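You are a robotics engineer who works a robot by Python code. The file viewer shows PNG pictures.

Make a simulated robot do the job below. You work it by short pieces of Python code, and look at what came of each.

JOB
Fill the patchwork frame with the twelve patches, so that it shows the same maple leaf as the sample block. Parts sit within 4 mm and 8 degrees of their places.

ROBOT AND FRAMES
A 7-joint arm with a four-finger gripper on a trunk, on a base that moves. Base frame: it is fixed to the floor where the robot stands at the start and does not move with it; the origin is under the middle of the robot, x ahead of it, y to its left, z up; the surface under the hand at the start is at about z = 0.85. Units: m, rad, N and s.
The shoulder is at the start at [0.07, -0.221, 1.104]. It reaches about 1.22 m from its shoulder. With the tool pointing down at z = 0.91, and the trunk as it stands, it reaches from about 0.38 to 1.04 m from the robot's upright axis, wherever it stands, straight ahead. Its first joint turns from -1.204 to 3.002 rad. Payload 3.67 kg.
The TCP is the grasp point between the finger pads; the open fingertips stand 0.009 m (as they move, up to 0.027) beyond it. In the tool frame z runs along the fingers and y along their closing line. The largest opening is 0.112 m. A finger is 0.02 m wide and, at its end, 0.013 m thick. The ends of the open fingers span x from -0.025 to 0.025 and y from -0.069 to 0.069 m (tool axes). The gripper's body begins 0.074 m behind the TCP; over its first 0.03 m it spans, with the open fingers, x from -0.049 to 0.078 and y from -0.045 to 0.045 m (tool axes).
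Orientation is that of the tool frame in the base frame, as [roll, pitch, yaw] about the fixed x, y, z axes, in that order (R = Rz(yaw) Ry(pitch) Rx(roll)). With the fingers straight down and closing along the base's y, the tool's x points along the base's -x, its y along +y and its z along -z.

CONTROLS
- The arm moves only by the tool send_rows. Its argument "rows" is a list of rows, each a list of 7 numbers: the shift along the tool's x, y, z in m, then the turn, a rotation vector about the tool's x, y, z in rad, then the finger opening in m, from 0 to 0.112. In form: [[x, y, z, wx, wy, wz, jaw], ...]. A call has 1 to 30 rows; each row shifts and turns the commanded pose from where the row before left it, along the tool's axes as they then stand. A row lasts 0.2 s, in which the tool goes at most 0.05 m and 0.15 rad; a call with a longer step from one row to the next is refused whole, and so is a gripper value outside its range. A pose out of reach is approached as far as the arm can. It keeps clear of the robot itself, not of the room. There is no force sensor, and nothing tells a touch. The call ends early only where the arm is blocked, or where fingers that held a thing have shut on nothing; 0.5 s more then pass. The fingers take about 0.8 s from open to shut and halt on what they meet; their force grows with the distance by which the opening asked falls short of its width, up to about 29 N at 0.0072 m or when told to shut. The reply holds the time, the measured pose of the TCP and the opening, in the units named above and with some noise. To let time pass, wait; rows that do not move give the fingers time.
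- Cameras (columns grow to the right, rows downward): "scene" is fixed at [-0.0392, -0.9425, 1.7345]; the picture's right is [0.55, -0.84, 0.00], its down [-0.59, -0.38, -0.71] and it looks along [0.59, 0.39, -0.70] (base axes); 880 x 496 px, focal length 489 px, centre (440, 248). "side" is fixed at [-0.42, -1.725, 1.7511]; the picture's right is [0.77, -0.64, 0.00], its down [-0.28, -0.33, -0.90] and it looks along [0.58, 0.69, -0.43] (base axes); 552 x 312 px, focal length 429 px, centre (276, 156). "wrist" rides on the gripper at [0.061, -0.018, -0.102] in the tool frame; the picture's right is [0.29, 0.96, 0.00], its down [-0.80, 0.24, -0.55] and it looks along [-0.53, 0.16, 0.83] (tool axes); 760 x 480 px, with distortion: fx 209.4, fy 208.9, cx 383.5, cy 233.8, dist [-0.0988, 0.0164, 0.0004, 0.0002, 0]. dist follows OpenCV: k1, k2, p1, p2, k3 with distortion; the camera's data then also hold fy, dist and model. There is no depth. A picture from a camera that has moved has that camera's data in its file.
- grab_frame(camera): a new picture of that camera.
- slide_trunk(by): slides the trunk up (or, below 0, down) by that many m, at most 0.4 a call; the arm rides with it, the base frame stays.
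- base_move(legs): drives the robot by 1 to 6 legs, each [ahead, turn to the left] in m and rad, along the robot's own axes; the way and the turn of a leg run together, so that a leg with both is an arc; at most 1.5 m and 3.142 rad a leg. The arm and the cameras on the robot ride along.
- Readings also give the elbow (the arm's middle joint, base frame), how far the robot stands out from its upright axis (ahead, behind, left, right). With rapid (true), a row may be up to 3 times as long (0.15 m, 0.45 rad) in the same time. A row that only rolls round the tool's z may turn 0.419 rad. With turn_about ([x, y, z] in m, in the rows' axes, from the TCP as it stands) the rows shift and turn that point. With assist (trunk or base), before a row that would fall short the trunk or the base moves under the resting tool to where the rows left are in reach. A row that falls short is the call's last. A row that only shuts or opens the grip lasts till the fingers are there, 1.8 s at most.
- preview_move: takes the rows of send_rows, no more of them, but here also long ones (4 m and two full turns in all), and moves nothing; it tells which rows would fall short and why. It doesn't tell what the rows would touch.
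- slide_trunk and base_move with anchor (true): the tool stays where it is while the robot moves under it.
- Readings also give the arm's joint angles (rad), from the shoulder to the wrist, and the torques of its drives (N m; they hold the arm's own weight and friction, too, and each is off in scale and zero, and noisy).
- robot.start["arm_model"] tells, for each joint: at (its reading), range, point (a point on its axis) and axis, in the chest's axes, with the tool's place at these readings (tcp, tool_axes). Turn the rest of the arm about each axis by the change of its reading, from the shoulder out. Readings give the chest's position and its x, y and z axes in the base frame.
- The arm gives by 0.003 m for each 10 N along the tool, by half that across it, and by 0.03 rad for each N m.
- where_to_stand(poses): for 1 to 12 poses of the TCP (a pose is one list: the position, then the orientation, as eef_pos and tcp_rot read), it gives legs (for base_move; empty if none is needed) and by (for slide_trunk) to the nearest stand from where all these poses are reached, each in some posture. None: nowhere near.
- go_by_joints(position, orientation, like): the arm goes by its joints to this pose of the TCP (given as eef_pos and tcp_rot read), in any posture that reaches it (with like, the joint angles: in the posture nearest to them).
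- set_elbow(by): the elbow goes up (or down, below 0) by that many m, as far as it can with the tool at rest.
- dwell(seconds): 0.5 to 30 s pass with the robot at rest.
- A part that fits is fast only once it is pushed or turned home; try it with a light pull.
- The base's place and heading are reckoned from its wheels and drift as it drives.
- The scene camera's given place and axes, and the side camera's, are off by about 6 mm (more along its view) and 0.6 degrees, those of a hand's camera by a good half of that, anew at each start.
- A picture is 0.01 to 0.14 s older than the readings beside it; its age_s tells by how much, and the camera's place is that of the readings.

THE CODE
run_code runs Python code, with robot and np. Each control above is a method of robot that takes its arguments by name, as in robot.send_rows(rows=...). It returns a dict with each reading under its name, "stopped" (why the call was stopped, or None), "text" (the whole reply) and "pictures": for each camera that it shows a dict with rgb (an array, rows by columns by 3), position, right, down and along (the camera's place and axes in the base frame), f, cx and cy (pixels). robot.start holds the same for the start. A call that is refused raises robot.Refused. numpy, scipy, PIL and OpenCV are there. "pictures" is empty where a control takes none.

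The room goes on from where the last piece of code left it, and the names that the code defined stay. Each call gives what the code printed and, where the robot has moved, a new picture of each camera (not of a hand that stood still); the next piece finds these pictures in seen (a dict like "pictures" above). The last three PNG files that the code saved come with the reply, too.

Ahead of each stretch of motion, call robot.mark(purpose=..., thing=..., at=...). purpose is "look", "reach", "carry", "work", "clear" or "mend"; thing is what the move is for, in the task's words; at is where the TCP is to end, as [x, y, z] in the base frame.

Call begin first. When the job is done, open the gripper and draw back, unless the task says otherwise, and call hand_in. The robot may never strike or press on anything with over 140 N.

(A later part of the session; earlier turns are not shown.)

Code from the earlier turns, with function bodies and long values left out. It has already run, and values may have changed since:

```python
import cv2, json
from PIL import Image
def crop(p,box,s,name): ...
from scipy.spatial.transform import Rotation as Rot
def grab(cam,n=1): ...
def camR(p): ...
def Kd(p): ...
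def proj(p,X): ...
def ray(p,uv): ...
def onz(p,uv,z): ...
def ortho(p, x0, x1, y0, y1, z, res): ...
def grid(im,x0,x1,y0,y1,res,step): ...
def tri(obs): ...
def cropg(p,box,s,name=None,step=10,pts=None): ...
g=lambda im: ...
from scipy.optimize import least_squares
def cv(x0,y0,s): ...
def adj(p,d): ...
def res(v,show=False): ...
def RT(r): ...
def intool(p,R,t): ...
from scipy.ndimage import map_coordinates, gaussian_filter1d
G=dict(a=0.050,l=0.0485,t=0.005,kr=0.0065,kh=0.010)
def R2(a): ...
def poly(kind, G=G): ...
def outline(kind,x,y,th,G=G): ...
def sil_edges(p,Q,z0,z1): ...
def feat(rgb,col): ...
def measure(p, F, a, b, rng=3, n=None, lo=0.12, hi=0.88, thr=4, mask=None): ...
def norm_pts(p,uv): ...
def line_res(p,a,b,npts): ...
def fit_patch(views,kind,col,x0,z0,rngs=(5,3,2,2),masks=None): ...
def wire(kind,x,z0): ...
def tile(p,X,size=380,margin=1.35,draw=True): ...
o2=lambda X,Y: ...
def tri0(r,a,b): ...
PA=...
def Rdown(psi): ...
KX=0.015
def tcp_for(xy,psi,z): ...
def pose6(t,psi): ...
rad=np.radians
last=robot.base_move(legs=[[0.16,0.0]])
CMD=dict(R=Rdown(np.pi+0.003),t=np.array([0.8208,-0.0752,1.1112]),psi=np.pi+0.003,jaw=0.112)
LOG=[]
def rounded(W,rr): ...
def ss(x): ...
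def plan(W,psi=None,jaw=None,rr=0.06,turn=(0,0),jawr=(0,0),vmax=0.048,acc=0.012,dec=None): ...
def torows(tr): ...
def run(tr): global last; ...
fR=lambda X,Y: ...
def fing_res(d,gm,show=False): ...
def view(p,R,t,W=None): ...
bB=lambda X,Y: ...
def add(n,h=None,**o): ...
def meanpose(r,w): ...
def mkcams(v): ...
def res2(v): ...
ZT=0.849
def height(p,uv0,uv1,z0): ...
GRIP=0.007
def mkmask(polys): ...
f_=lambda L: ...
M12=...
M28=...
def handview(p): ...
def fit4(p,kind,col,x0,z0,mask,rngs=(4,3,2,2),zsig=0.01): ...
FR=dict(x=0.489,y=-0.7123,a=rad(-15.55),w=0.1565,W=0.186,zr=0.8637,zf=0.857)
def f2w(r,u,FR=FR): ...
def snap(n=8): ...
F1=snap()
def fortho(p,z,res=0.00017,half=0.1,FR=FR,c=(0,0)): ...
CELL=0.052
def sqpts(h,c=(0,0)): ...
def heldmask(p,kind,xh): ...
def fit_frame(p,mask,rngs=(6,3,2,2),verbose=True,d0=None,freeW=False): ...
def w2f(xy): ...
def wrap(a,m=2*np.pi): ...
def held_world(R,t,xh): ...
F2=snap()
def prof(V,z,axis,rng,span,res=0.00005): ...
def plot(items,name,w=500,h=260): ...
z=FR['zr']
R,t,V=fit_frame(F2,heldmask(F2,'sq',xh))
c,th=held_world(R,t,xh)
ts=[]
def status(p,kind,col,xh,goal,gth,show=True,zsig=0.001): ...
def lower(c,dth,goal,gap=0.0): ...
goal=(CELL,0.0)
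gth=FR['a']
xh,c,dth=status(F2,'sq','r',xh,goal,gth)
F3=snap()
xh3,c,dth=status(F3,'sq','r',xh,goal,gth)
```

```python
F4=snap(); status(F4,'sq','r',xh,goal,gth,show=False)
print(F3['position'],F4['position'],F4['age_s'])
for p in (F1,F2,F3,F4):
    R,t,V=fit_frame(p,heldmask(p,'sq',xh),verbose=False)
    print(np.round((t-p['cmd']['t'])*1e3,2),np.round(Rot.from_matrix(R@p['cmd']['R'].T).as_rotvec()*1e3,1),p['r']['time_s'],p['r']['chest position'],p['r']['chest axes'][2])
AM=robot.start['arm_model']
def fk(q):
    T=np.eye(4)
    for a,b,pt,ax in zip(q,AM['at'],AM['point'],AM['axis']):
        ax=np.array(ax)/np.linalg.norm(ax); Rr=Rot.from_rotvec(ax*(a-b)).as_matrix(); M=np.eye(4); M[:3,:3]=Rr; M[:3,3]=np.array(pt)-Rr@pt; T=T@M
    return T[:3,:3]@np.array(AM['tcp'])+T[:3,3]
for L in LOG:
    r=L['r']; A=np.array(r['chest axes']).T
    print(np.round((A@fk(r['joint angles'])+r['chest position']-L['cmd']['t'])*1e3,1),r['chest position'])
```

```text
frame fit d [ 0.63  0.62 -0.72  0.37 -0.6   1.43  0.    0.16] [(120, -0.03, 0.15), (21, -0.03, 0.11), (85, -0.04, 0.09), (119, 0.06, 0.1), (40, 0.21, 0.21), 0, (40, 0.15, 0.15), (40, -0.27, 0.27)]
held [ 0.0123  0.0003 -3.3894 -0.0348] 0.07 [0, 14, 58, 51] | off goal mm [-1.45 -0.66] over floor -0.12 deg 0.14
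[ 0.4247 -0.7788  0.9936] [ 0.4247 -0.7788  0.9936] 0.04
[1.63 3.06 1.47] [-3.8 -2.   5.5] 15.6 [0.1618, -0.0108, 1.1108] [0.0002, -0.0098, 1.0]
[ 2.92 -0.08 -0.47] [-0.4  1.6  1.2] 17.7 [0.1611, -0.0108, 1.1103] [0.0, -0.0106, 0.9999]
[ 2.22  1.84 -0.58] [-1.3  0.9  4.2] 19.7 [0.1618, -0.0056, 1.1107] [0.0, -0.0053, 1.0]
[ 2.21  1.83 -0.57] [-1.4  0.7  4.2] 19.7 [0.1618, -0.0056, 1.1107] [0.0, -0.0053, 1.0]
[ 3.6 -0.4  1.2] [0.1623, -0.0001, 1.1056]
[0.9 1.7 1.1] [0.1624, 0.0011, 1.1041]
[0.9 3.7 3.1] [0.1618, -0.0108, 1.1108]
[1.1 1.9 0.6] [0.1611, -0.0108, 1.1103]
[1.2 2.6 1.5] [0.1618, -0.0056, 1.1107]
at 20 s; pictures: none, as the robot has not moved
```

```python
OPEN=0.020; PRE=0.026
def fl(a): return [float(x) for x in a]
def release(name,dru=(0,0),dth=0):
    t=CMD['t']+np.r_[f2w(*dru)-f2w(0,0),0]
    if np.hypot(*dru)>0 or dth:
        run([((CMD['t']+t)/2,CMD['psi']-dth/2,CMD['jaw']),(t,CMD['psi']-dth,CMD['jaw'])])
    robot.mark(purpose='clear',thing=name,at=fl(t))
    run([(t,CMD['psi'],OPEN)])
def fit_placed(V,kind,col,goal,gth,mask,rngs=(3,2,1.5)):
    x,e,m=fit4(V,kind,col,np.r_[f2w(*goal),gth],FR['zf'],mask,rngs=rngs,zsig=1e-5)
    print('placed off mm',np.round((w2f(x)-goal)*1e3,2),'deg',round(np.degrees(x[2]-gth),2),e,m)
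def goto_pick(n,name,psi,ztr,zh=0.925,via=(),rr=None):
    h=tcp_for(PA[n][2],psi,zh)-OFF*[1,1,0]
    robot.mark(purpose='reach',thing=name,at=fl([h[0],h[1],0.8825]))
    W=[[CMD['t'][0],CMD['t'][1],ztr]]+list(via)+[[h[0],h[1],ztr],h]
    up=ztr-CMD['t'][2]-0.012
    rr=rr or [(up,up*1.3)]+[0.15]*len(via)+[(max((ztr-zh)*1.3,0.04),ztr-zh)]
    run(plan(W,psi,PRE,rr=rr,turn=(0.02,0.005),jawr=(0.025,0)))
release('red square patch',(0.0018,0))
F5=snap(); R,t,V=fit_frame(F5,heldmask(F5,'sq',xh)|M28); print(np.round((t-CMD['t'])*1e3,2))
fit_placed(V,'sq','r',goal,gth,M12|M28)
OFF=np.array([0.002,0.001,0.0])
PA['R2'][2]=np.array([0.3787,-0.8558,-0.0139]); PA['B4'][2]=np.array([0.4993,-0.8965,2.022]); PA['O4'][2]=np.array([0.5395,-0.5172,2.538]); PA['O3'][2]=np.array([0.6150,-0.5365,-2.80])
goto_pick('R2','red square patch',rad(172),0.935)
P2=snap(); V=view(P2,P2['R'],P2['t'])
print(fit4(V,'sq','r',PA['R2'][2],ZT,M28,rngs=(6,4,2,2)))
print(fit4(V,'sq','r',PA['R2'][2],ZT,M28,rngs=(6,4,2,2),zsig=1e-5))
```

```text
2 rows; stopped None cmd [ 0.4845 -0.7643  0.8912] err mm [1.7 1.4 0.3] cam [ 1.9 -0.8  0. ] rot mrad [1.6 2.  5.8] grip 0.012 q [1.609, 2.087, 1.564, 2.021, -1.58, -1.604, -0.04] chest z 1.1092
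1 rows; stopped None cmd [ 0.4845 -0.7643  0.8912] err mm [0.1 2.5 0.6] cam [-0.9  0.3  0.4] rot mrad [-0.5  2.   5.8] grip 0.0207 q [1.609, 2.087, 1.564, 2.019, -1.58, -1.604, -0.042] chest z 1.1088
frame fit d [ 2.03  0.05 -0.66  0.48 -0.82  0.13  0.    0.15] [(118, -0.01, 0.15), (18, 0.04, 0.1), (84, -0.04, 0.08), (120, 0.06, 0.1), (40, 0.2, 0.2), 0, (40, 0.14, 0.14), (40, -0.28, 0.28)]
[ 1.51  1.57 -0.21]
placed off mm [ 0.79 -0.61] deg 0.05 0.1 [0, 3, 60, 21]
8 rows; stopped None cmd [ 0.3916 -0.8589  0.925 ] err mm [0.8 3.5 1.5] cam [0.6 0.7 1.4] rot mrad [ 1.3 -2.2  6. ] grip 0.0265 q [1.614, 2.217, 1.656, 1.899, -1.567, -1.686, -0.18] chest z 1.1096
(array([ 0.3769, -0.8556, -0.0092,  0.8487]), np.float64(0.09), [38, 33, 60, 26])
(array([ 0.3768, -0.8556, -0.0084,  0.849 ]), np.float64(0.09), [38, 33, 60, 25])
at 24 s; pictures: scene, wrist, side
```

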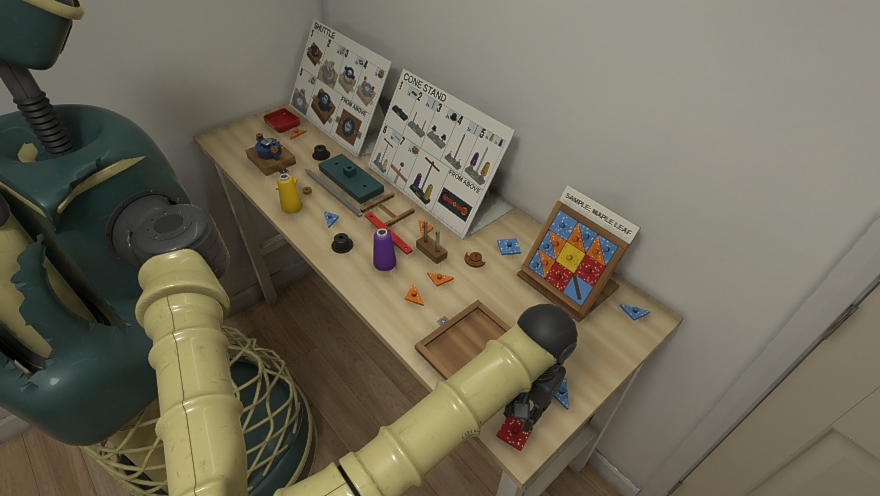

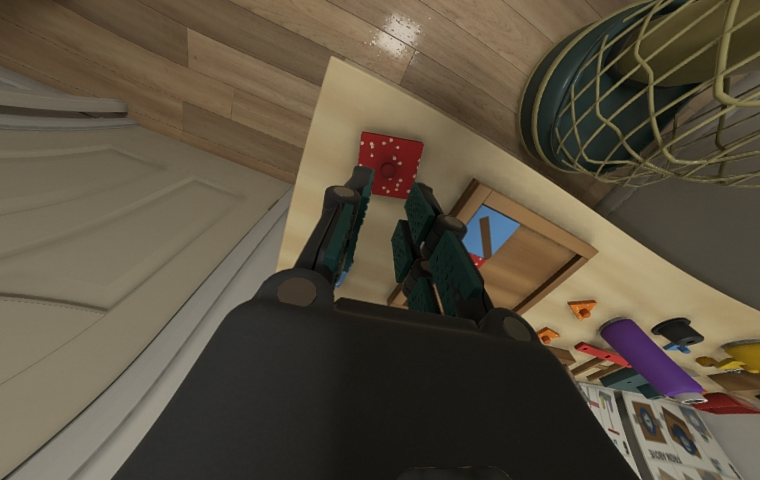

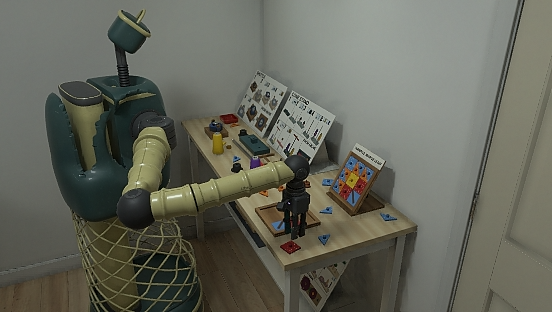

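```python
def grasp(n,name,p,z=None,kx=KX,psi=None):
    k,col,x0=PA[n]; V=view(p,p['R'],p['t'])
    x,e,m=fit4(V,k,col,x0,ZT,M28,rngs=(7,4,2,2),zsig=0.0007)
    assert e<0.4 and sum(a>8 for a in m)>=2 and np.linalg.norm(x[:2]-x0[:2])<0.008,(x,e,m)
    psi=CMD['psi'] if psi is None else psi
    off=p['t']-CMD['t']
    tgt=np.r_[x[:2]-kx*np.array([np.cos(psi),np.sin(psi)])-off[:2],z or 0.8833]
    print('patch',x,e,m,'move',np.round((tgt-CMD['t'])*1e3,1))
    robot.mark(purpose='reach',thing=name,at=fl(tgt))
    tr=plan([tgt+[0,0,0.02],tgt],psi,rr=0.012,acc=0.009,dec=0.005); tr.append((tgt,psi,GRIP)); run(tr)
    H=snap(); xh,e,m=fit4(handview(H),k,col,[kx,0,x[2]-psi],-0.0345,M12,zsig=0.001,rngs=(5,3,2,1.5))
    print('in hand',xh,e,m,'turned',np.degrees(xh[2]-(x[2]-psi)).round(2))
    assert 0.0095<last['grip_width']<0.0135 and abs(xh[0]-kx)<0.004
    return xh,H
def carry(name,kind,xh,goal,gth,psi_near,ztr,via=(),rr=None,hov=0.0115,turn=(0.02,0.012)):
    per=np.pi/2 if kind=='sq' else 2*np.pi
    psi=psi_near+wrap(gth-xh[2]-0.004-psi_near,per)
    h=np.r_[f2w(*goal)-R2(psi)@xh[:2],FR['zf']+hov-xh[3]]-OFF
    robot.mark(purpose='carry',thing=name,at=fl(h-[0,0,hov]))
    W=[[CMD['t'][0],CMD['t'][1],ztr]]+list(via)+[[h[0],h[1],ztr],h]
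    up=ztr-CMD['t'][2]-0.015; dn=ztr-h[2]-0.012
    rr=rr or [(up,up*1.2)]+[0.15]*len(via)+[(max(dn*1.3,0.04),dn)]
    run(plan(W,psi,rr=rr,turn=turn,dec=0.007,vmax=0.0495))
    return snap()
OFF=np.array([0.002,0.0015,0.0])
name='red square patch'
xh,H=grasp('R2',name,P2)
goal=np.array([0,-CELL]); gth=FR['a']; pre=goal+[-0.0012,0.0012]
Fh=carry(name,'sq',xh,pre,gth,rad(160),0.932)
xh,c,dth=status(Fh,'sq','r',xh,pre,gth)
```

```text
patch [ 0.3769 -0.8556 -0.0089  0.8488] 0.08 [38, 33, 60, 26] move [ -0.6  -1.  -41.7]
6 rows; stopped None cmd [ 0.3909 -0.8599  0.8833] err mm [ 1.2  1.5 -1.1] cam [ 2.  -0.2  0.9] rot mrad [-0.6  0.1 -1. ] grip 0.0118 q [1.613, 2.213, 1.559, 1.874, -1.592, -1.597, -0.197] chest z 1.1082
in hand [ 0.0153  0.     -3.0072 -0.0349] 0.09 [0, 28, 60, 35] turned 0.21
10 rows; stopped None cmd [ 0.4524 -0.7051  0.9024] err mm [ 2.6  0.1 -0.8] cam [ 1.7 -0.8 -0.2] rot mrad [-0.2 -2.1  4.2] grip 0.0118 q [1.609, 2.164, 1.595, 2.192, -1.564, -1.63, 0.436] chest z 1.1104
frame fit d [ 0.17 -0.08 -1.12  0.04  0.79  2.65 -0.    0.44] [(91, -0.04, 0.1), 0, (70, 0.01, 0.09), (20, -0.04, 0.17), (40, 0.07, 0.1), (39, 0.04, 0.05), 0, (40, 0.05, 0.07)]
held [ 0.0152  0.0001 -3.0043 -0.0347] 0.21 [0, 26, 60, 35] | off goal mm [1.92 1.02] over floor 10.15 deg 0.31
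at 28 s; pictures: scene, wrist, side, a.png
```

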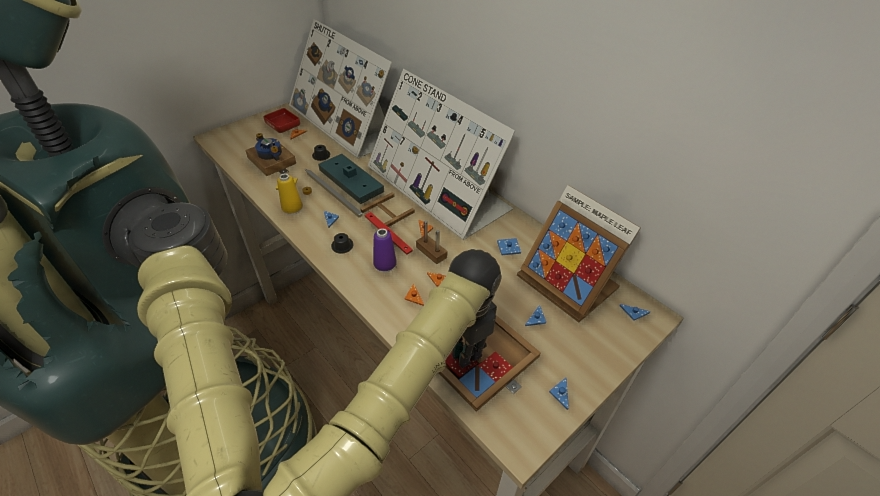

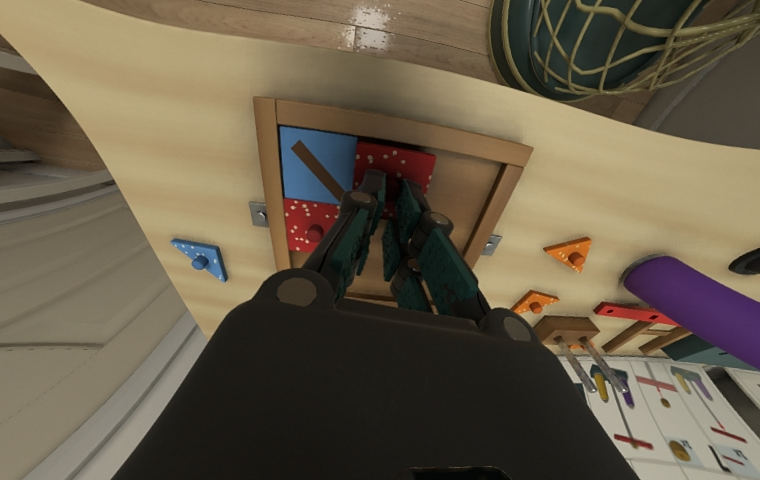

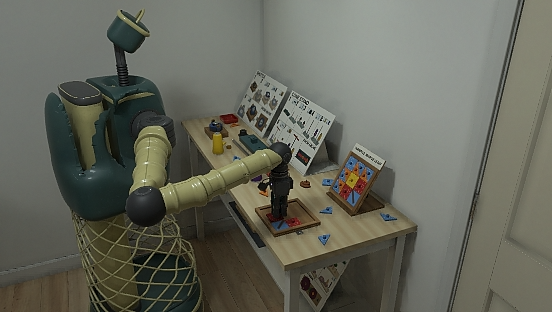

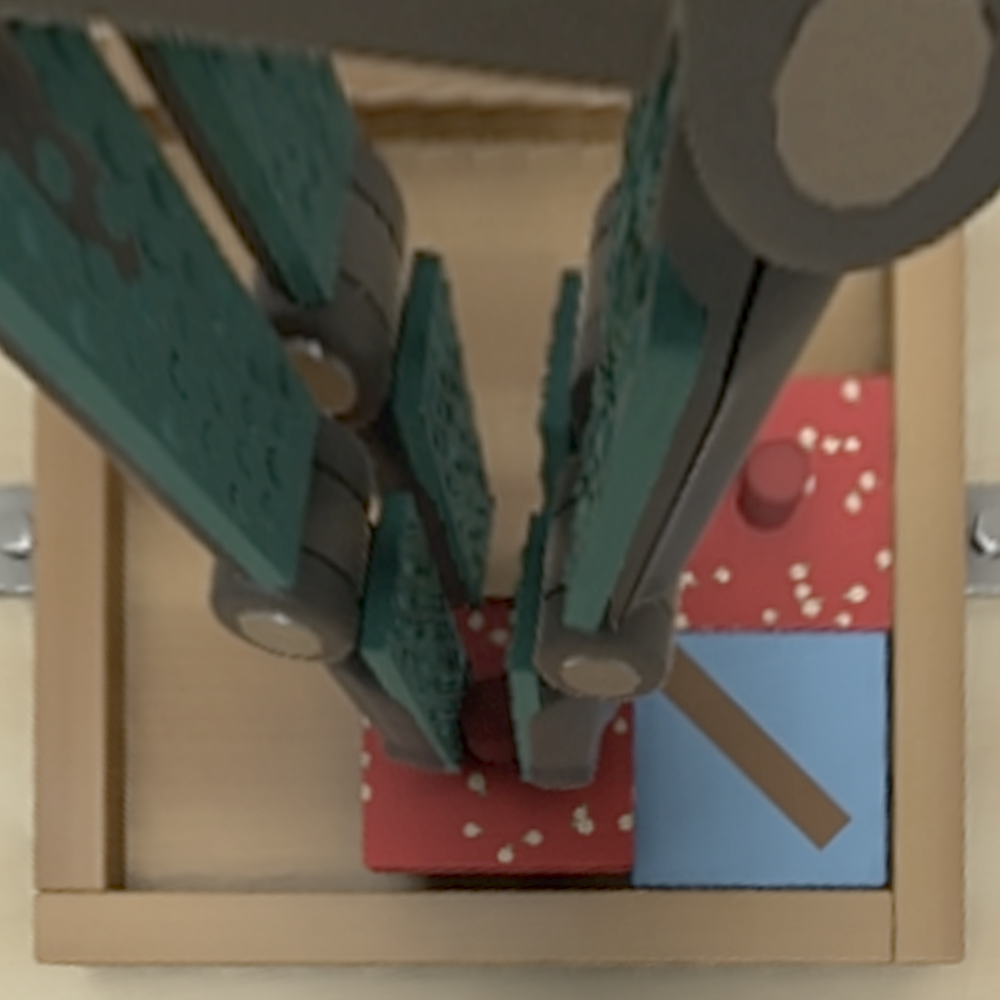

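```python
ERR=[]
def status(p,kind,col,xh,goal,gth,show=True,zsig=0.001):
    xh,e,m=fit4(handview(p),kind,col,xh[:3],xh[3],M12,zsig=zsig,rngs=(2,1.5,1.5))
    R,t,V=fit_frame(p,heldmask(p,kind,xh)); p['V']=V; p['Rf']=R; p['tf']=t
    c,th=held_world(R,t,xh); per=np.pi/2 if kind=='sq' else 2*np.pi
    dth=wrap(th-gth,per)
    print('held',xh,e,m,'| off goal mm',np.round((w2f(c)-goal)*1e3,2),'over floor',round((c[2]-FR['zf'])*1e3,2),'deg',round(np.degrees(dth),2))
    print('arm err',np.round((t-p['cmd']['t'])*1e3,2),np.round(Rot.from_matrix(R@p['cmd']['R'].T).as_rotvec()*1e3,1),'t',p['r']['time_s'],'chest',p['r']['chest axes'][2])
    if show: Image.fromarray(g(fortho(V,FR['zr']-0.001,0.0002,0.1))).save('a.png')
    return xh,c,dth
xh,c,dth=status(Fh,'sq','r',xh,goal,gth)
lower(c,dth,goal+[0,0.0007])
Fl=snap(); xl,c,dth=status(Fl,'sq','r',xh,goal,gth)
```

```text
frame fit d [ 0.17 -0.08 -1.12  0.04  0.79  2.65 -0.    0.44] [(91, -0.04, 0.1), 0, (70, 0.01, 0.09), (20, -0.04, 0.17), (40, 0.07, 0.1), (39, 0.04, 0.05), 0, (40, 0.05, 0.07)]
held [ 0.0152  0.0001 -3.0043 -0.0346] 0.21 [0, 27, 60, 35] | off goal mm [0.73 2.21] over floor 10.19 deg 0.31
arm err [ 2.41 -0.41 -1.61] [-1.7 -0.3  6.5] t 28.3 chest [-0.0001, -0.0086, 1.0]
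6 rows; stopped None cmd [ 0.4511 -0.704   0.8922] err mm [ 2.6  2.6 -0.1] cam [1.1 0.8 0.2] rot mrad [ 0.2 -3.4  0.6] grip 0.0118 q [1.606, 2.168, 1.564, 2.182, -1.576, -1.6, 0.431] chest z 1.1088
frame fit d [ 0.35  0.53 -1.23 -0.36  1.39  3.63 -0.    0.4 ] [(86, -0.02, 0.1), 0, (66, 0.01, 0.07), (20, -0.18, 0.3), (40, 0.02, 0.12), (40, 0.09, 0.09), (27, -0.11, 0.11), (40, 0.09, 0.09)]
held [ 0.015  -0.0001 -3.001  -0.0351] 0.11 [0, 27, 60, 30] | off goal mm [-2.72  0.14] over floor -0.0 deg 0.05
arm err [ 2.3   2.16 -1.15] [-2.1 -0.5  4.1] t 30.1 chest [0.0, -0.0004, 1.0]
at 30 s; pictures: scene, wrist, side, a.png
```

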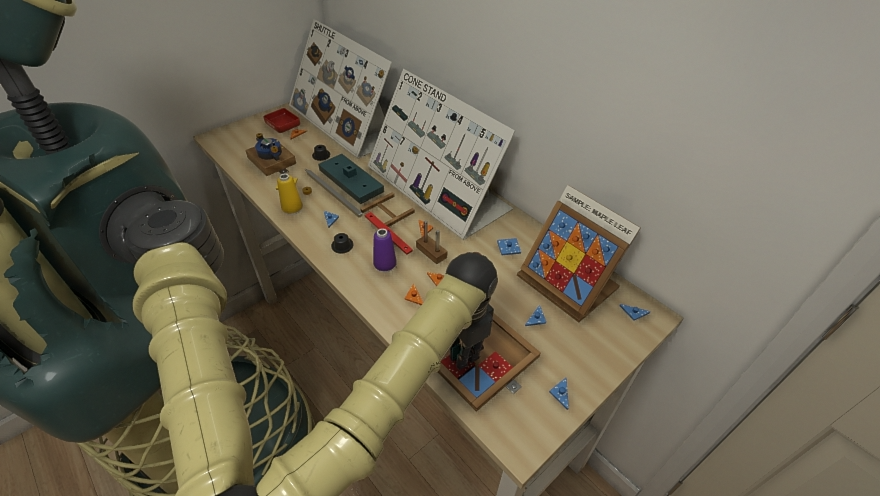

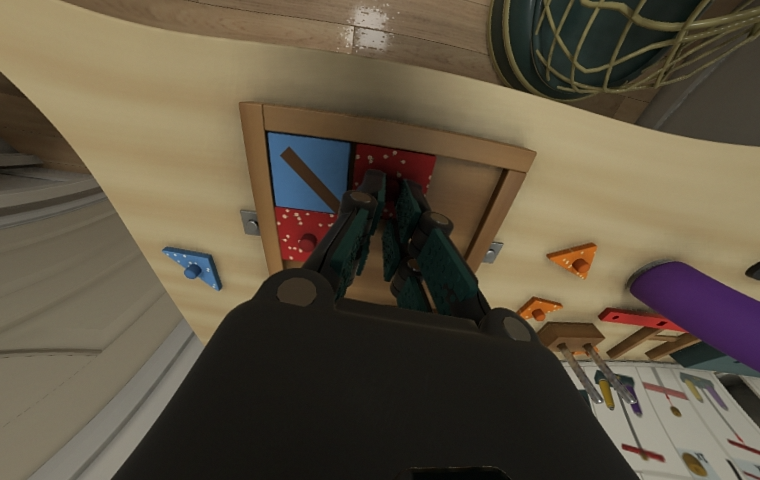

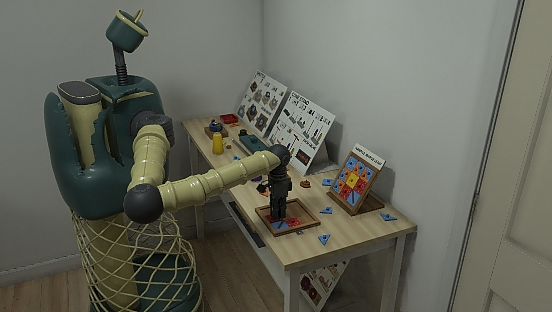

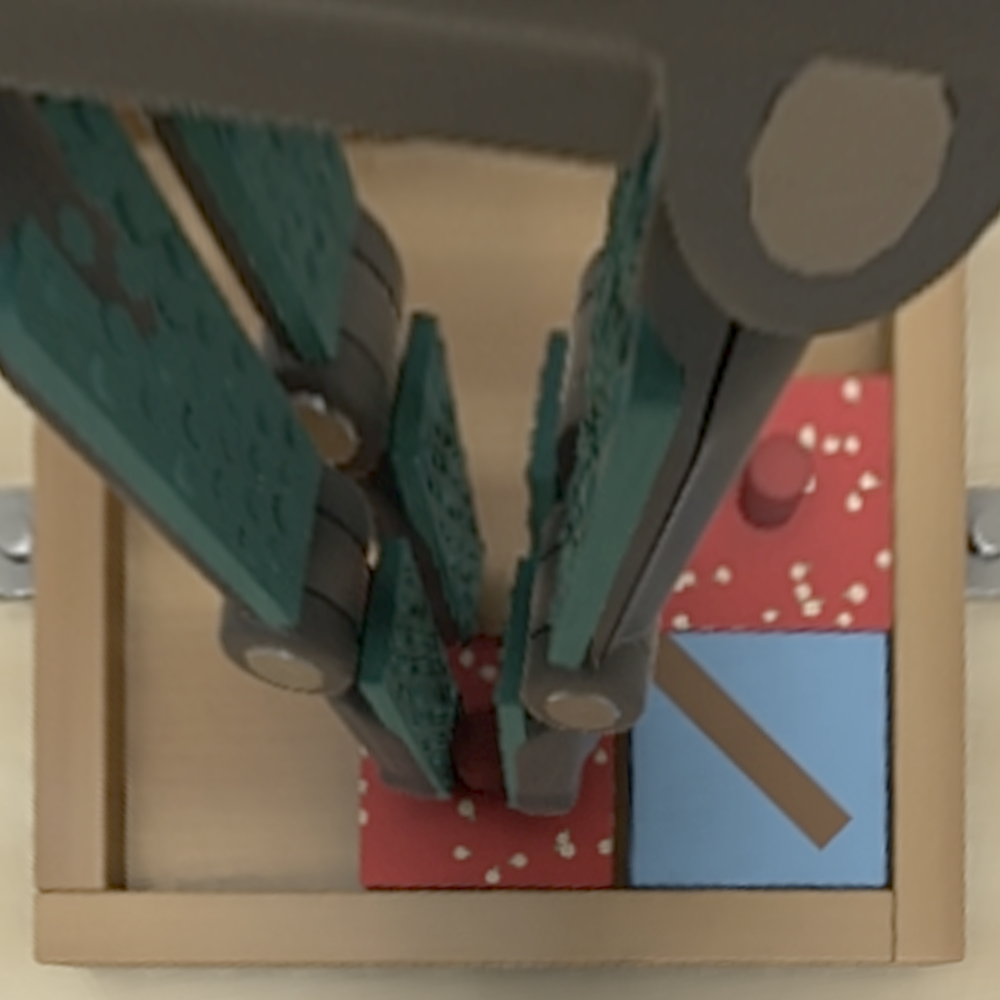

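```python
release(name,(0.0031,-0.0005))
F5=snap(); R,t,V=fit_frame(F5,heldmask(F5,'sq',xh)|M28); print(np.round((t-CMD['t'])*1e3,2))
fit_placed(V,'sq','r',goal,gth,M12|M28)
OFF=np.array([0.0021,0.0019,-0.0007])
name='blue triangle patch'
goto_pick('B4',name,rad(150),0.935)
Pp=snap()
xh,H=grasp('B4',name,Pp,z=0.8830)
cropg(g(H['rgb']),(310,110,480,300),5,'a.png')
```

```text
2 rows; stopped None cmd [ 0.4498 -0.7068  0.8922] err mm [0.7 2.9 0.4] cam [ 0.9  1.9 -0.9] rot mrad [ 0.1 -1.2 -0.4] grip 0.0118 q [1.606, 2.169, 1.564, 2.176, -1.574, -1.6, 0.424] chest z 1.1087
1 rows; stopped None cmd [ 0.4498 -0.7068  0.8922] err mm [ 0.9  2.7 -0.4] cam [ 1.1  1.7 -0.2] rot mrad [ 0.1 -1.2 -0.4] grip 0.0205 q [1.606, 2.171, 1.566, 2.176, -1.574, -1.602, 0.424] chest z 1.1087
frame fit d [ 1.02 -0.3  -0.71  0.14  1.05  2.87 -0.    0.43] [(83, -0.01, 0.07), 0, (63, 0.01, 0.07), (20, -0.25, 0.29), (40, 0.05, 0.17), (22, 0.08, 0.08), 0, (40, 0.06, 0.08)]
[ 2.01  1.85 -1.03]
placed off mm [1.28 0.04] deg 0.07 0.1 [1, 17, 60, 11]
9 rows; stopped None cmd [ 0.5102 -0.9059  0.925 ] err mm [3.4 0.3 0.6] cam [3.4 0.5 0.5] rot mrad [-2.6  2.7  5. ] grip 0.0265 q [1.609, 1.976, 1.662, 1.717, -1.6, -1.691, 0.26] chest z 1.1162
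patch [ 0.4987 -0.8967  2.0244  0.8497] 0.14 [60, 49, 57] move [ -1.8   1.3 -42. ]
6 rows; stopped None cmd [ 0.5083 -0.9046  0.883 ] err mm [3.2 1.  0.7] cam [3.1 0.5 0.3] rot mrad [-4.1  0.1  4. ] grip 0.0121 q [1.599, 1.981, 1.588, 1.7, -1.599, -1.611, 0.241] chest z 1.1062
in hand [ 0.0146 -0.     -0.6079 -0.0341] 0.11 [60, 13, 6] turned -0.82
at 36 s; pictures: scene, wrist, side, a.png
```

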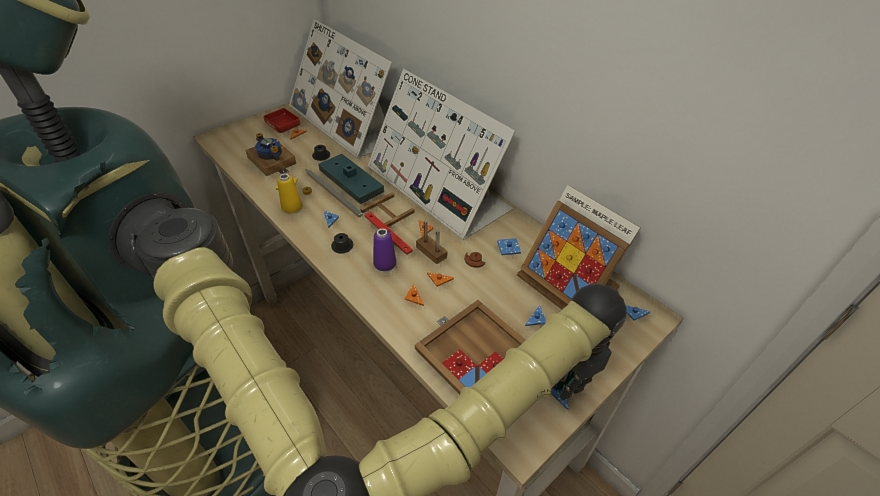

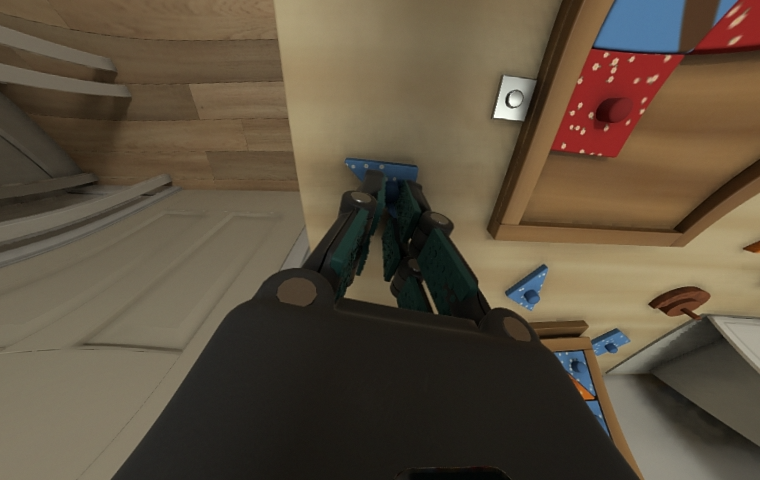

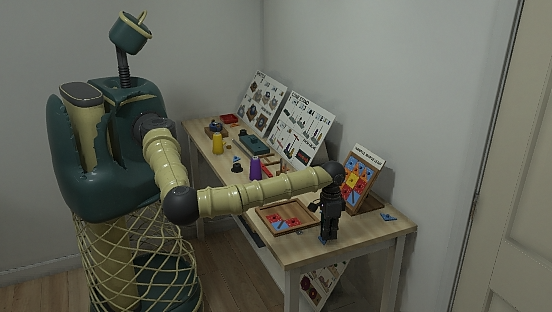

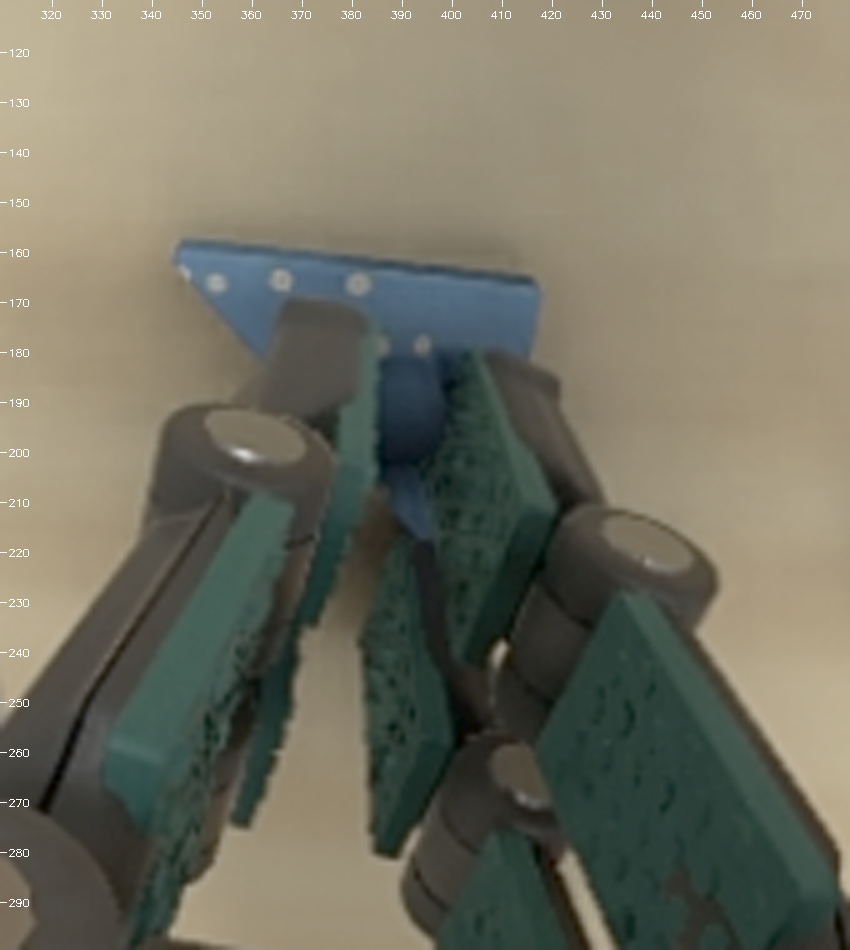

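```python
TC=0.0089; LL=FR['a']+rad(135); UR=FR['a']-rad(45)
goal=np.array([-CELL-TC,-CELL-TC]); gth=LL; pre=goal+[0.0006,0.0006]
Fh=carry(name,'tr',xh,pre,gth,rad(150),0.94)
xh,c,dth=status(Fh,'tr','b',xh,pre,gth)
def settled(xh,goal,gth,kind,gap=0.0):
    per=np.pi/2 if kind=='sq' else 2*np.pi
    psi=CMD['psi']+wrap(gth-xh[2]-YOFF-CMD['psi'],per)
    return np.r_[f2w(*goal)-R2(psi+YOFF)@xh[:2],FR['zf']+gap-xh[3]]-OFF,psi
YOFF=0.004
print(settled(xh,pre,gth,'tr')[0]-CMD['t'])
```

```text
13 rows; stopped None cmd [ 0.4581 -0.6464  0.9023] err mm [ 2.   1.6 -0.9] cam [ 0.4 -0.3 -0.2] rot mrad [-2.3 -3.3  3.3] grip 0.0121 q [1.599, 2.152, 1.616, 2.288, -1.539, -1.63, 0.59] chest z 1.0994
frame fit d [ 0.4  -0.69 -0.68  0.12  1.67  2.53 -0.    0.36] [(120, -0.02, 0.11), 0, (27, 0.03, 0.11), (20, 0.15, 0.28), (40, 0.05, 0.09), (40, 0.13, 0.13), (40, -0.06, 0.1), (40, 0.05, 0.05)]
held [ 0.0151  0.0002 -0.6039 -0.0332] 0.19 [60, 14, 6] | off goal mm [ 2.46 -0.33] over floor 11.93 deg 0.27
arm err [ 1.73 -0.19 -1.1 ] [-3.7 -0.8  4.7] t 40.2 chest [0.0001, 0.0, 1.0]
[ 0.0006 -0.     -0.0124]
at 40 s; pictures: scene, wrist, side, a.png
```

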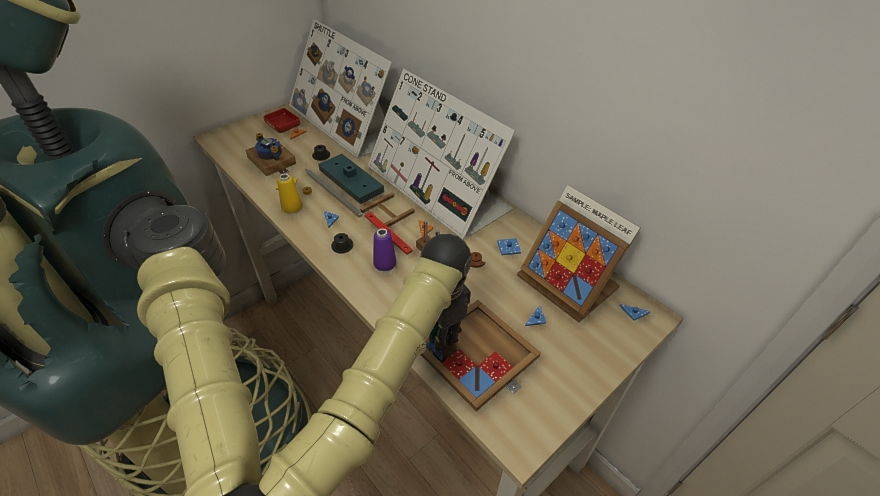

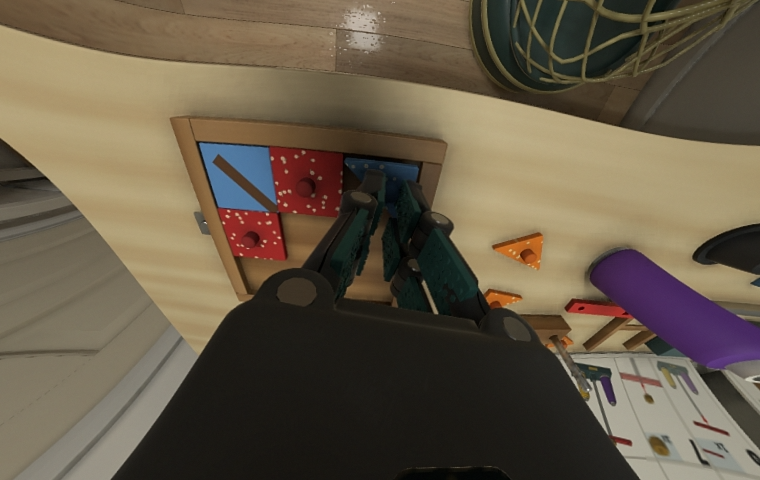

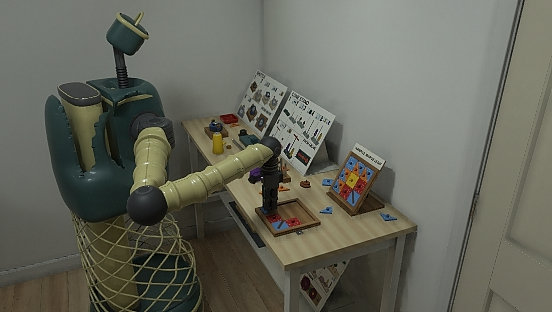

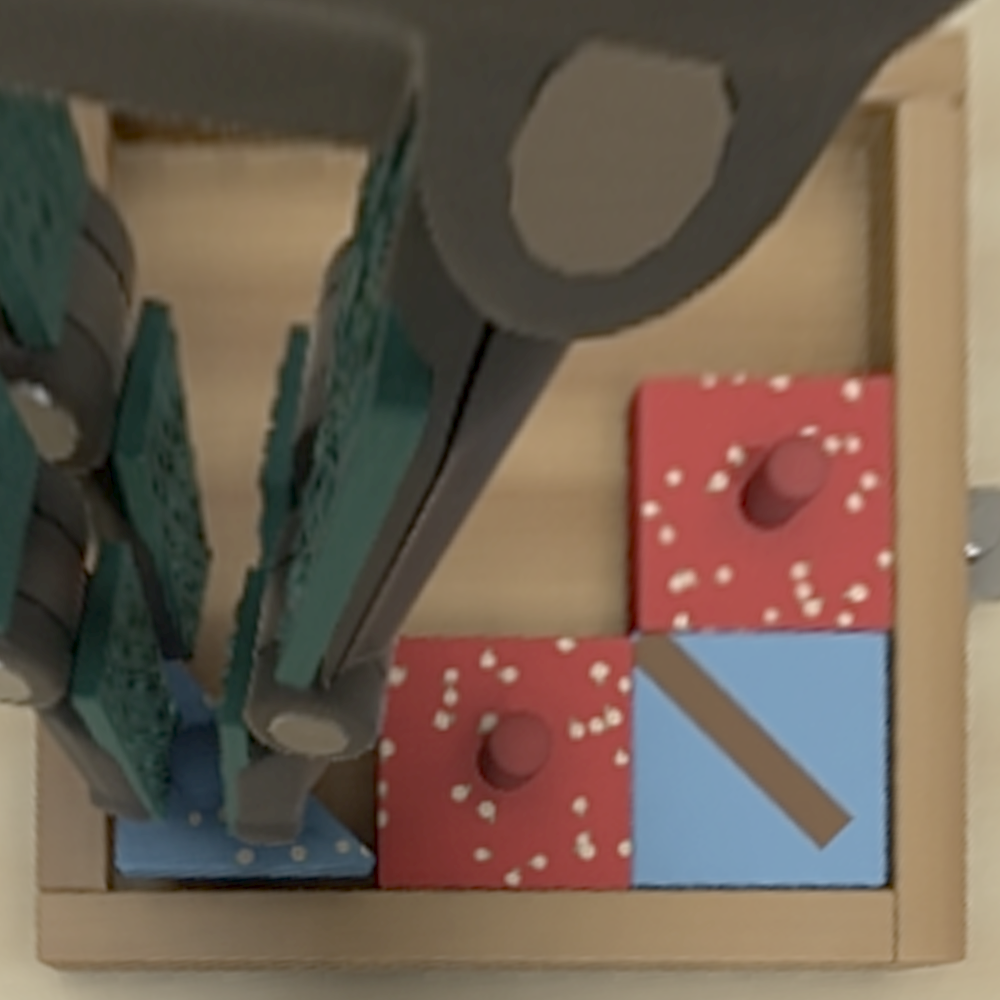

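```python
def lower2(xh,goal,gth,kind,gap=0.0):
    t1,p1=settled(xh,goal,gth,kind,gap); t0_=CMD['t'].copy(); p0=CMD['psi']; d=t1-t0_; H=-d[2]; free=max(H+gap-0.008,0.0005)
    zs=[0.3*free,0.65*free,free,free+0.35*(H-free),free+0.75*(H-free),H]; fr=[0.8,1,1,1,1,1]
    run([(t0_+np.r_[d[:2]*f,-z],p0+(p1-p0)*f,CMD['jaw']) for z,f in zip(zs,fr)])
xh[3]=-0.0343
xh,c,dth=status(Fh,'tr','b',xh,goal,gth,zsig=1e-5)
lower2(xh,pre,gth,'tr')
Fl=snap(); xl,c,dth=status(Fl,'tr','b',xh,goal,gth,zsig=1e-5)
```

```text
frame fit d [ 0.4  -0.69 -0.68  0.12  1.67  2.53 -0.    0.36] [(120, -0.02, 0.11), 0, (27, 0.03, 0.11), (20, 0.15, 0.28), (40, 0.05, 0.09), (40, 0.13, 0.13), (40, -0.06, 0.1), (40, 0.05, 0.05)]
held [ 0.0149 -0.0001 -0.6054 -0.0343] 0.18 [60, 14, 7] | off goal mm [2.77 0.56] over floor 10.84 deg 0.18
arm err [ 1.73 -0.19 -1.1 ] [-3.7 -0.8  4.7] t 40.2 chest [0.0001, 0.0, 1.0]
6 rows; stopped None cmd [ 0.4583 -0.6466  0.891 ] err mm [1.7 0.3 1.6] cam [ 2.9 -0.5  1.3] rot mrad [-1.4 -1.5  5.8] grip 0.0121 q [1.593, 2.15, 1.593, 2.288, -1.553, -1.611, 0.592] chest z 1.0995
frame fit d [ 0.46 -0.47 -1.68 -0.53  1.82  2.09 -0.    0.34] [(118, -0.05, 0.12), 0, (27, 0.07, 0.12), (20, -0.02, 0.31), (40, -0.01, 0.11), (40, 0.19, 0.19), (40, -0.13, 0.13), (40, 0.13, 0.13)]
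held [ 0.0143 -0.0003 -0.5974 -0.0343] 0.52 [60, 13, 7] | off goal mm [2.82 2.65] over floor 0.52 deg 0.63
arm err [ 2.85 -0.58 -0.16] [-3.1 -0.1  7. ] t 41.7 chest [-0.0001, -0.0004, 1.0]
at 42 s; pictures: scene, wrist, side, a.png
```

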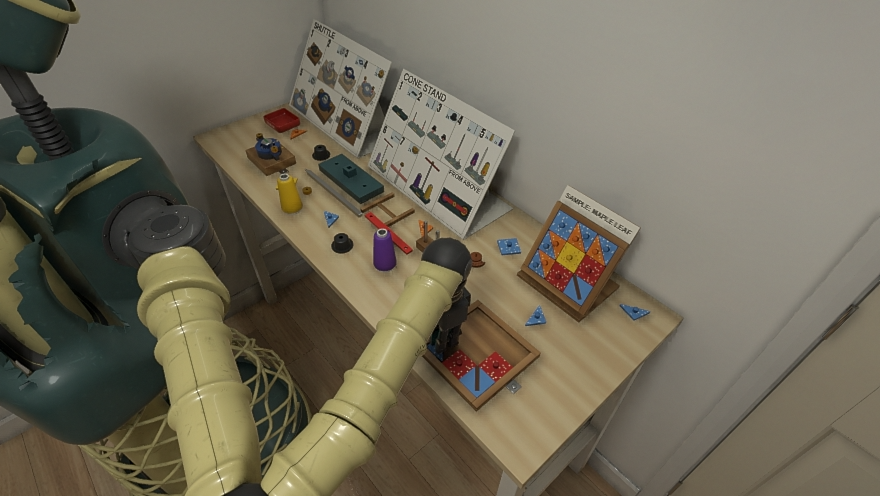

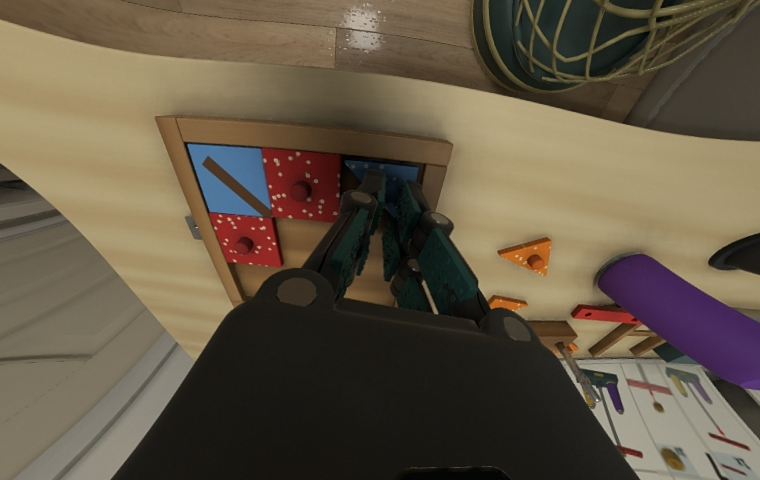

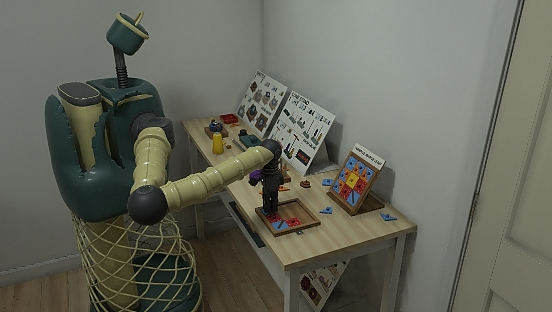

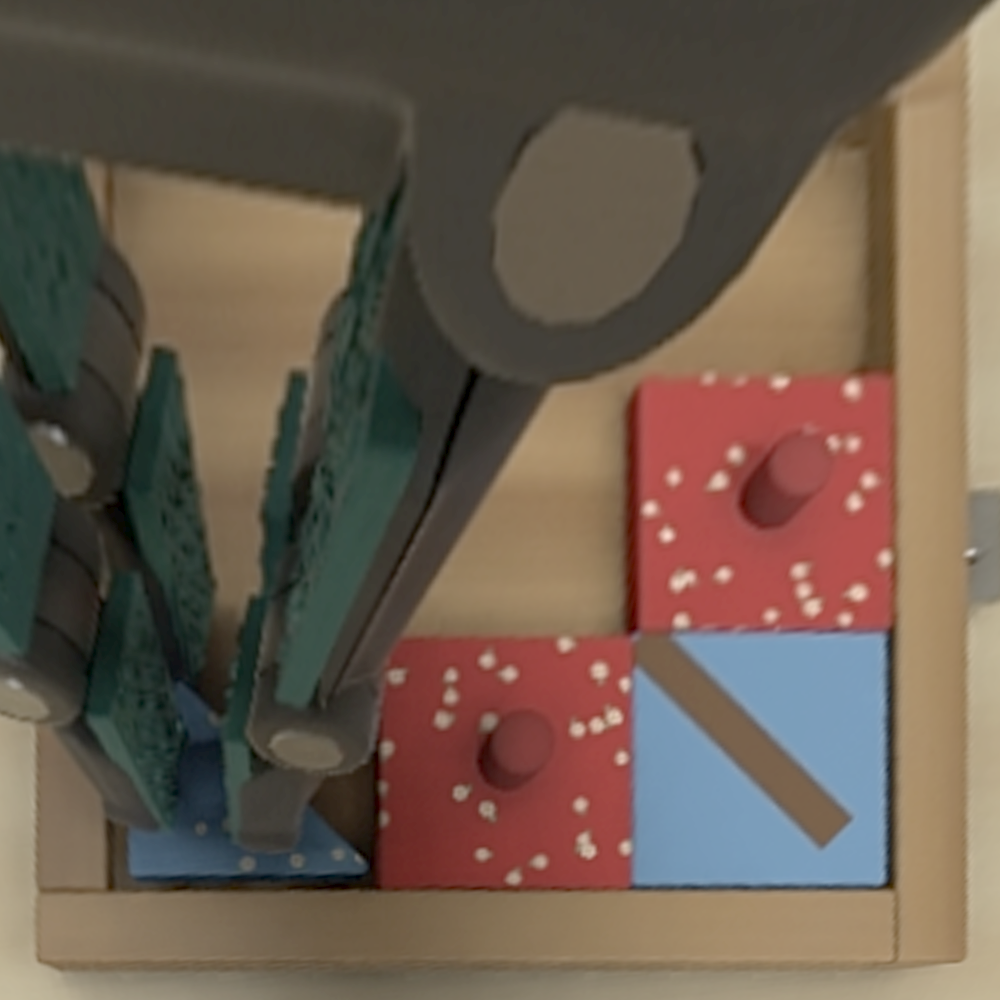

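```python
def top_edges(Q,z): return [(np.r_[Q[i],z],np.r_[Q[(i+1)%len(Q)],z]) for i in range(len(Q))]
def fit_top(p,kind,col,x0,z0,mask,rngs=(3,2,1.5)):
    x=np.array(x0[:3],float); F=feat(p['rgb'],col)
    E=lambda x:top_edges(outline(kind,*x),z0+G['t'])
    for rng in rngs:
        M=[norm_pts(p,measure(p,F,a,b,rng,n=60,lo=0.08,hi=0.92,mask=mask,thr=3)) for a,b in E(x)]
        f=lambda x:np.r_[np.concatenate([line_res(p,a,b,m) for (a,b),m in zip(E(x),M)]),(x-x0[:3])/[.01,.01,.2]]
        s=least_squares(f,x,loss='cauchy',f_scale=0.5,x_scale=[.001,.001,.03]); x=s.x
    return np.r_[x,z0],np.median(np.abs(s.fun[:-3])).round(2),[len(m) for m in M]
def show(V,name='a.png',c=(0,0),half=0.1,res=0.0002):
    im=g(fortho(V,FR['zr']-0.001,res,half,c=c)).copy()
    px=lambda q:tuple(np.round(np.array([(q[0]-c[0]+half)/res-0.5,(half-q[1]+c[1])/res-0.5])*16).astype(int))
    for kind,gl,gt in SLOTS.values():
        Q=w2f(outline(kind,*f2w(*gl),gt))
        for i in range(len(Q)):
            for q in np.linspace(Q[i],Q[(i+1)%len(Q)],9): cv2.circle(im,px(q),12,(0,255,0),-1,cv2.LINE_AA,4)
    Image.fromarray(im).save(name)
A_=np.array
SLOTS={'r12':('sq',A_([CELL,0]),FR['a']),'r21':('sq',A_([0,-CELL]),FR['a']),'y11':('sq',A_([0,0.]),FR['a']),'b00':('sq',A_([-CELL,CELL]),FR['a']),
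'b20':('tr',A_([-CELL-TC,-CELL-TC]),LL),'o20':('tr',A_([-CELL+TC,-CELL+TC]),UR),'b10':('tr',A_([-CELL-TC,-TC]),LL),'o10':('tr',A_([-CELL+TC,TC]),UR),
'o01':('tr',A_([-TC,CELL-TC]),LL),'b01':('tr',A_([TC,CELL+TC]),UR),'o02':('tr',A_([CELL-TC,CELL-TC]),LL),'b02':('tr',A_([CELL+TC,CELL+TC]),UR)}
def after(kind,xh):
    p=snap(); R,t,V=fit_frame(p,heldmask(p,kind,xh)|M28); print('arm err',np.round((t-CMD['t'])*1e3,2)); show(V); return V
release(name,(-0.0033,-0.0023),rad(0.3))
V=after('tr',xh)
name='orange triangle patch'
goto_pick('O3',name,rad(55),0.945,zh=0.93)
Pp=snap()
print(last['elbow'])
```

```text
2 rows; stopped None cmd [ 0.457  -0.6428  0.891 ] err mm [2.4 0.3 0.9] cam [ 3.1 -1.6  1.1] rot mrad [-2.8  0.3 -1. ] grip 0.0121 q [1.593, 2.152, 1.595, 2.295, -1.555, -1.611, 0.607] chest z 1.0994
1 rows; stopped None cmd [ 0.457  -0.6428  0.891 ] err mm [1.9 0.4 1. ] cam [ 2.1 -1.7  1. ] rot mrad [-0.5  0.3 -1. ] grip 0.0203 q [1.593, 2.152, 1.595, 2.295, -1.552, -1.611, 0.607] chest z 1.0994
frame fit d [ 0.65 -0.55 -1.11 -0.42  1.56  3.51 -0.    0.35] [(117, -0.05, 0.11), 0, (16, 0.04, 0.1), (20, 0.18, 0.24), (40, 0.03, 0.06), (40, 0.19, 0.19), (40, -0.09, 0.09), (40, 0.06, 0.07)]
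arm err [ 2.65 -1.38 -0.1 ]
16 rows; stopped None cmd [ 0.6043 -0.5507  0.93  ] err mm [ 2.4 -3.2 -2. ] cam [ 2.8 -2.5 -0.4] rot mrad [5.3 0.7 2.1] grip 0.0263 q [1.555, 1.775, 1.705, 2.241, -1.491, -1.662, 2.653] chest z 1.0977
[0.1628, -0.7359, 1.1005]
at 47 s; pictures: scene, wrist, side, a.png
```

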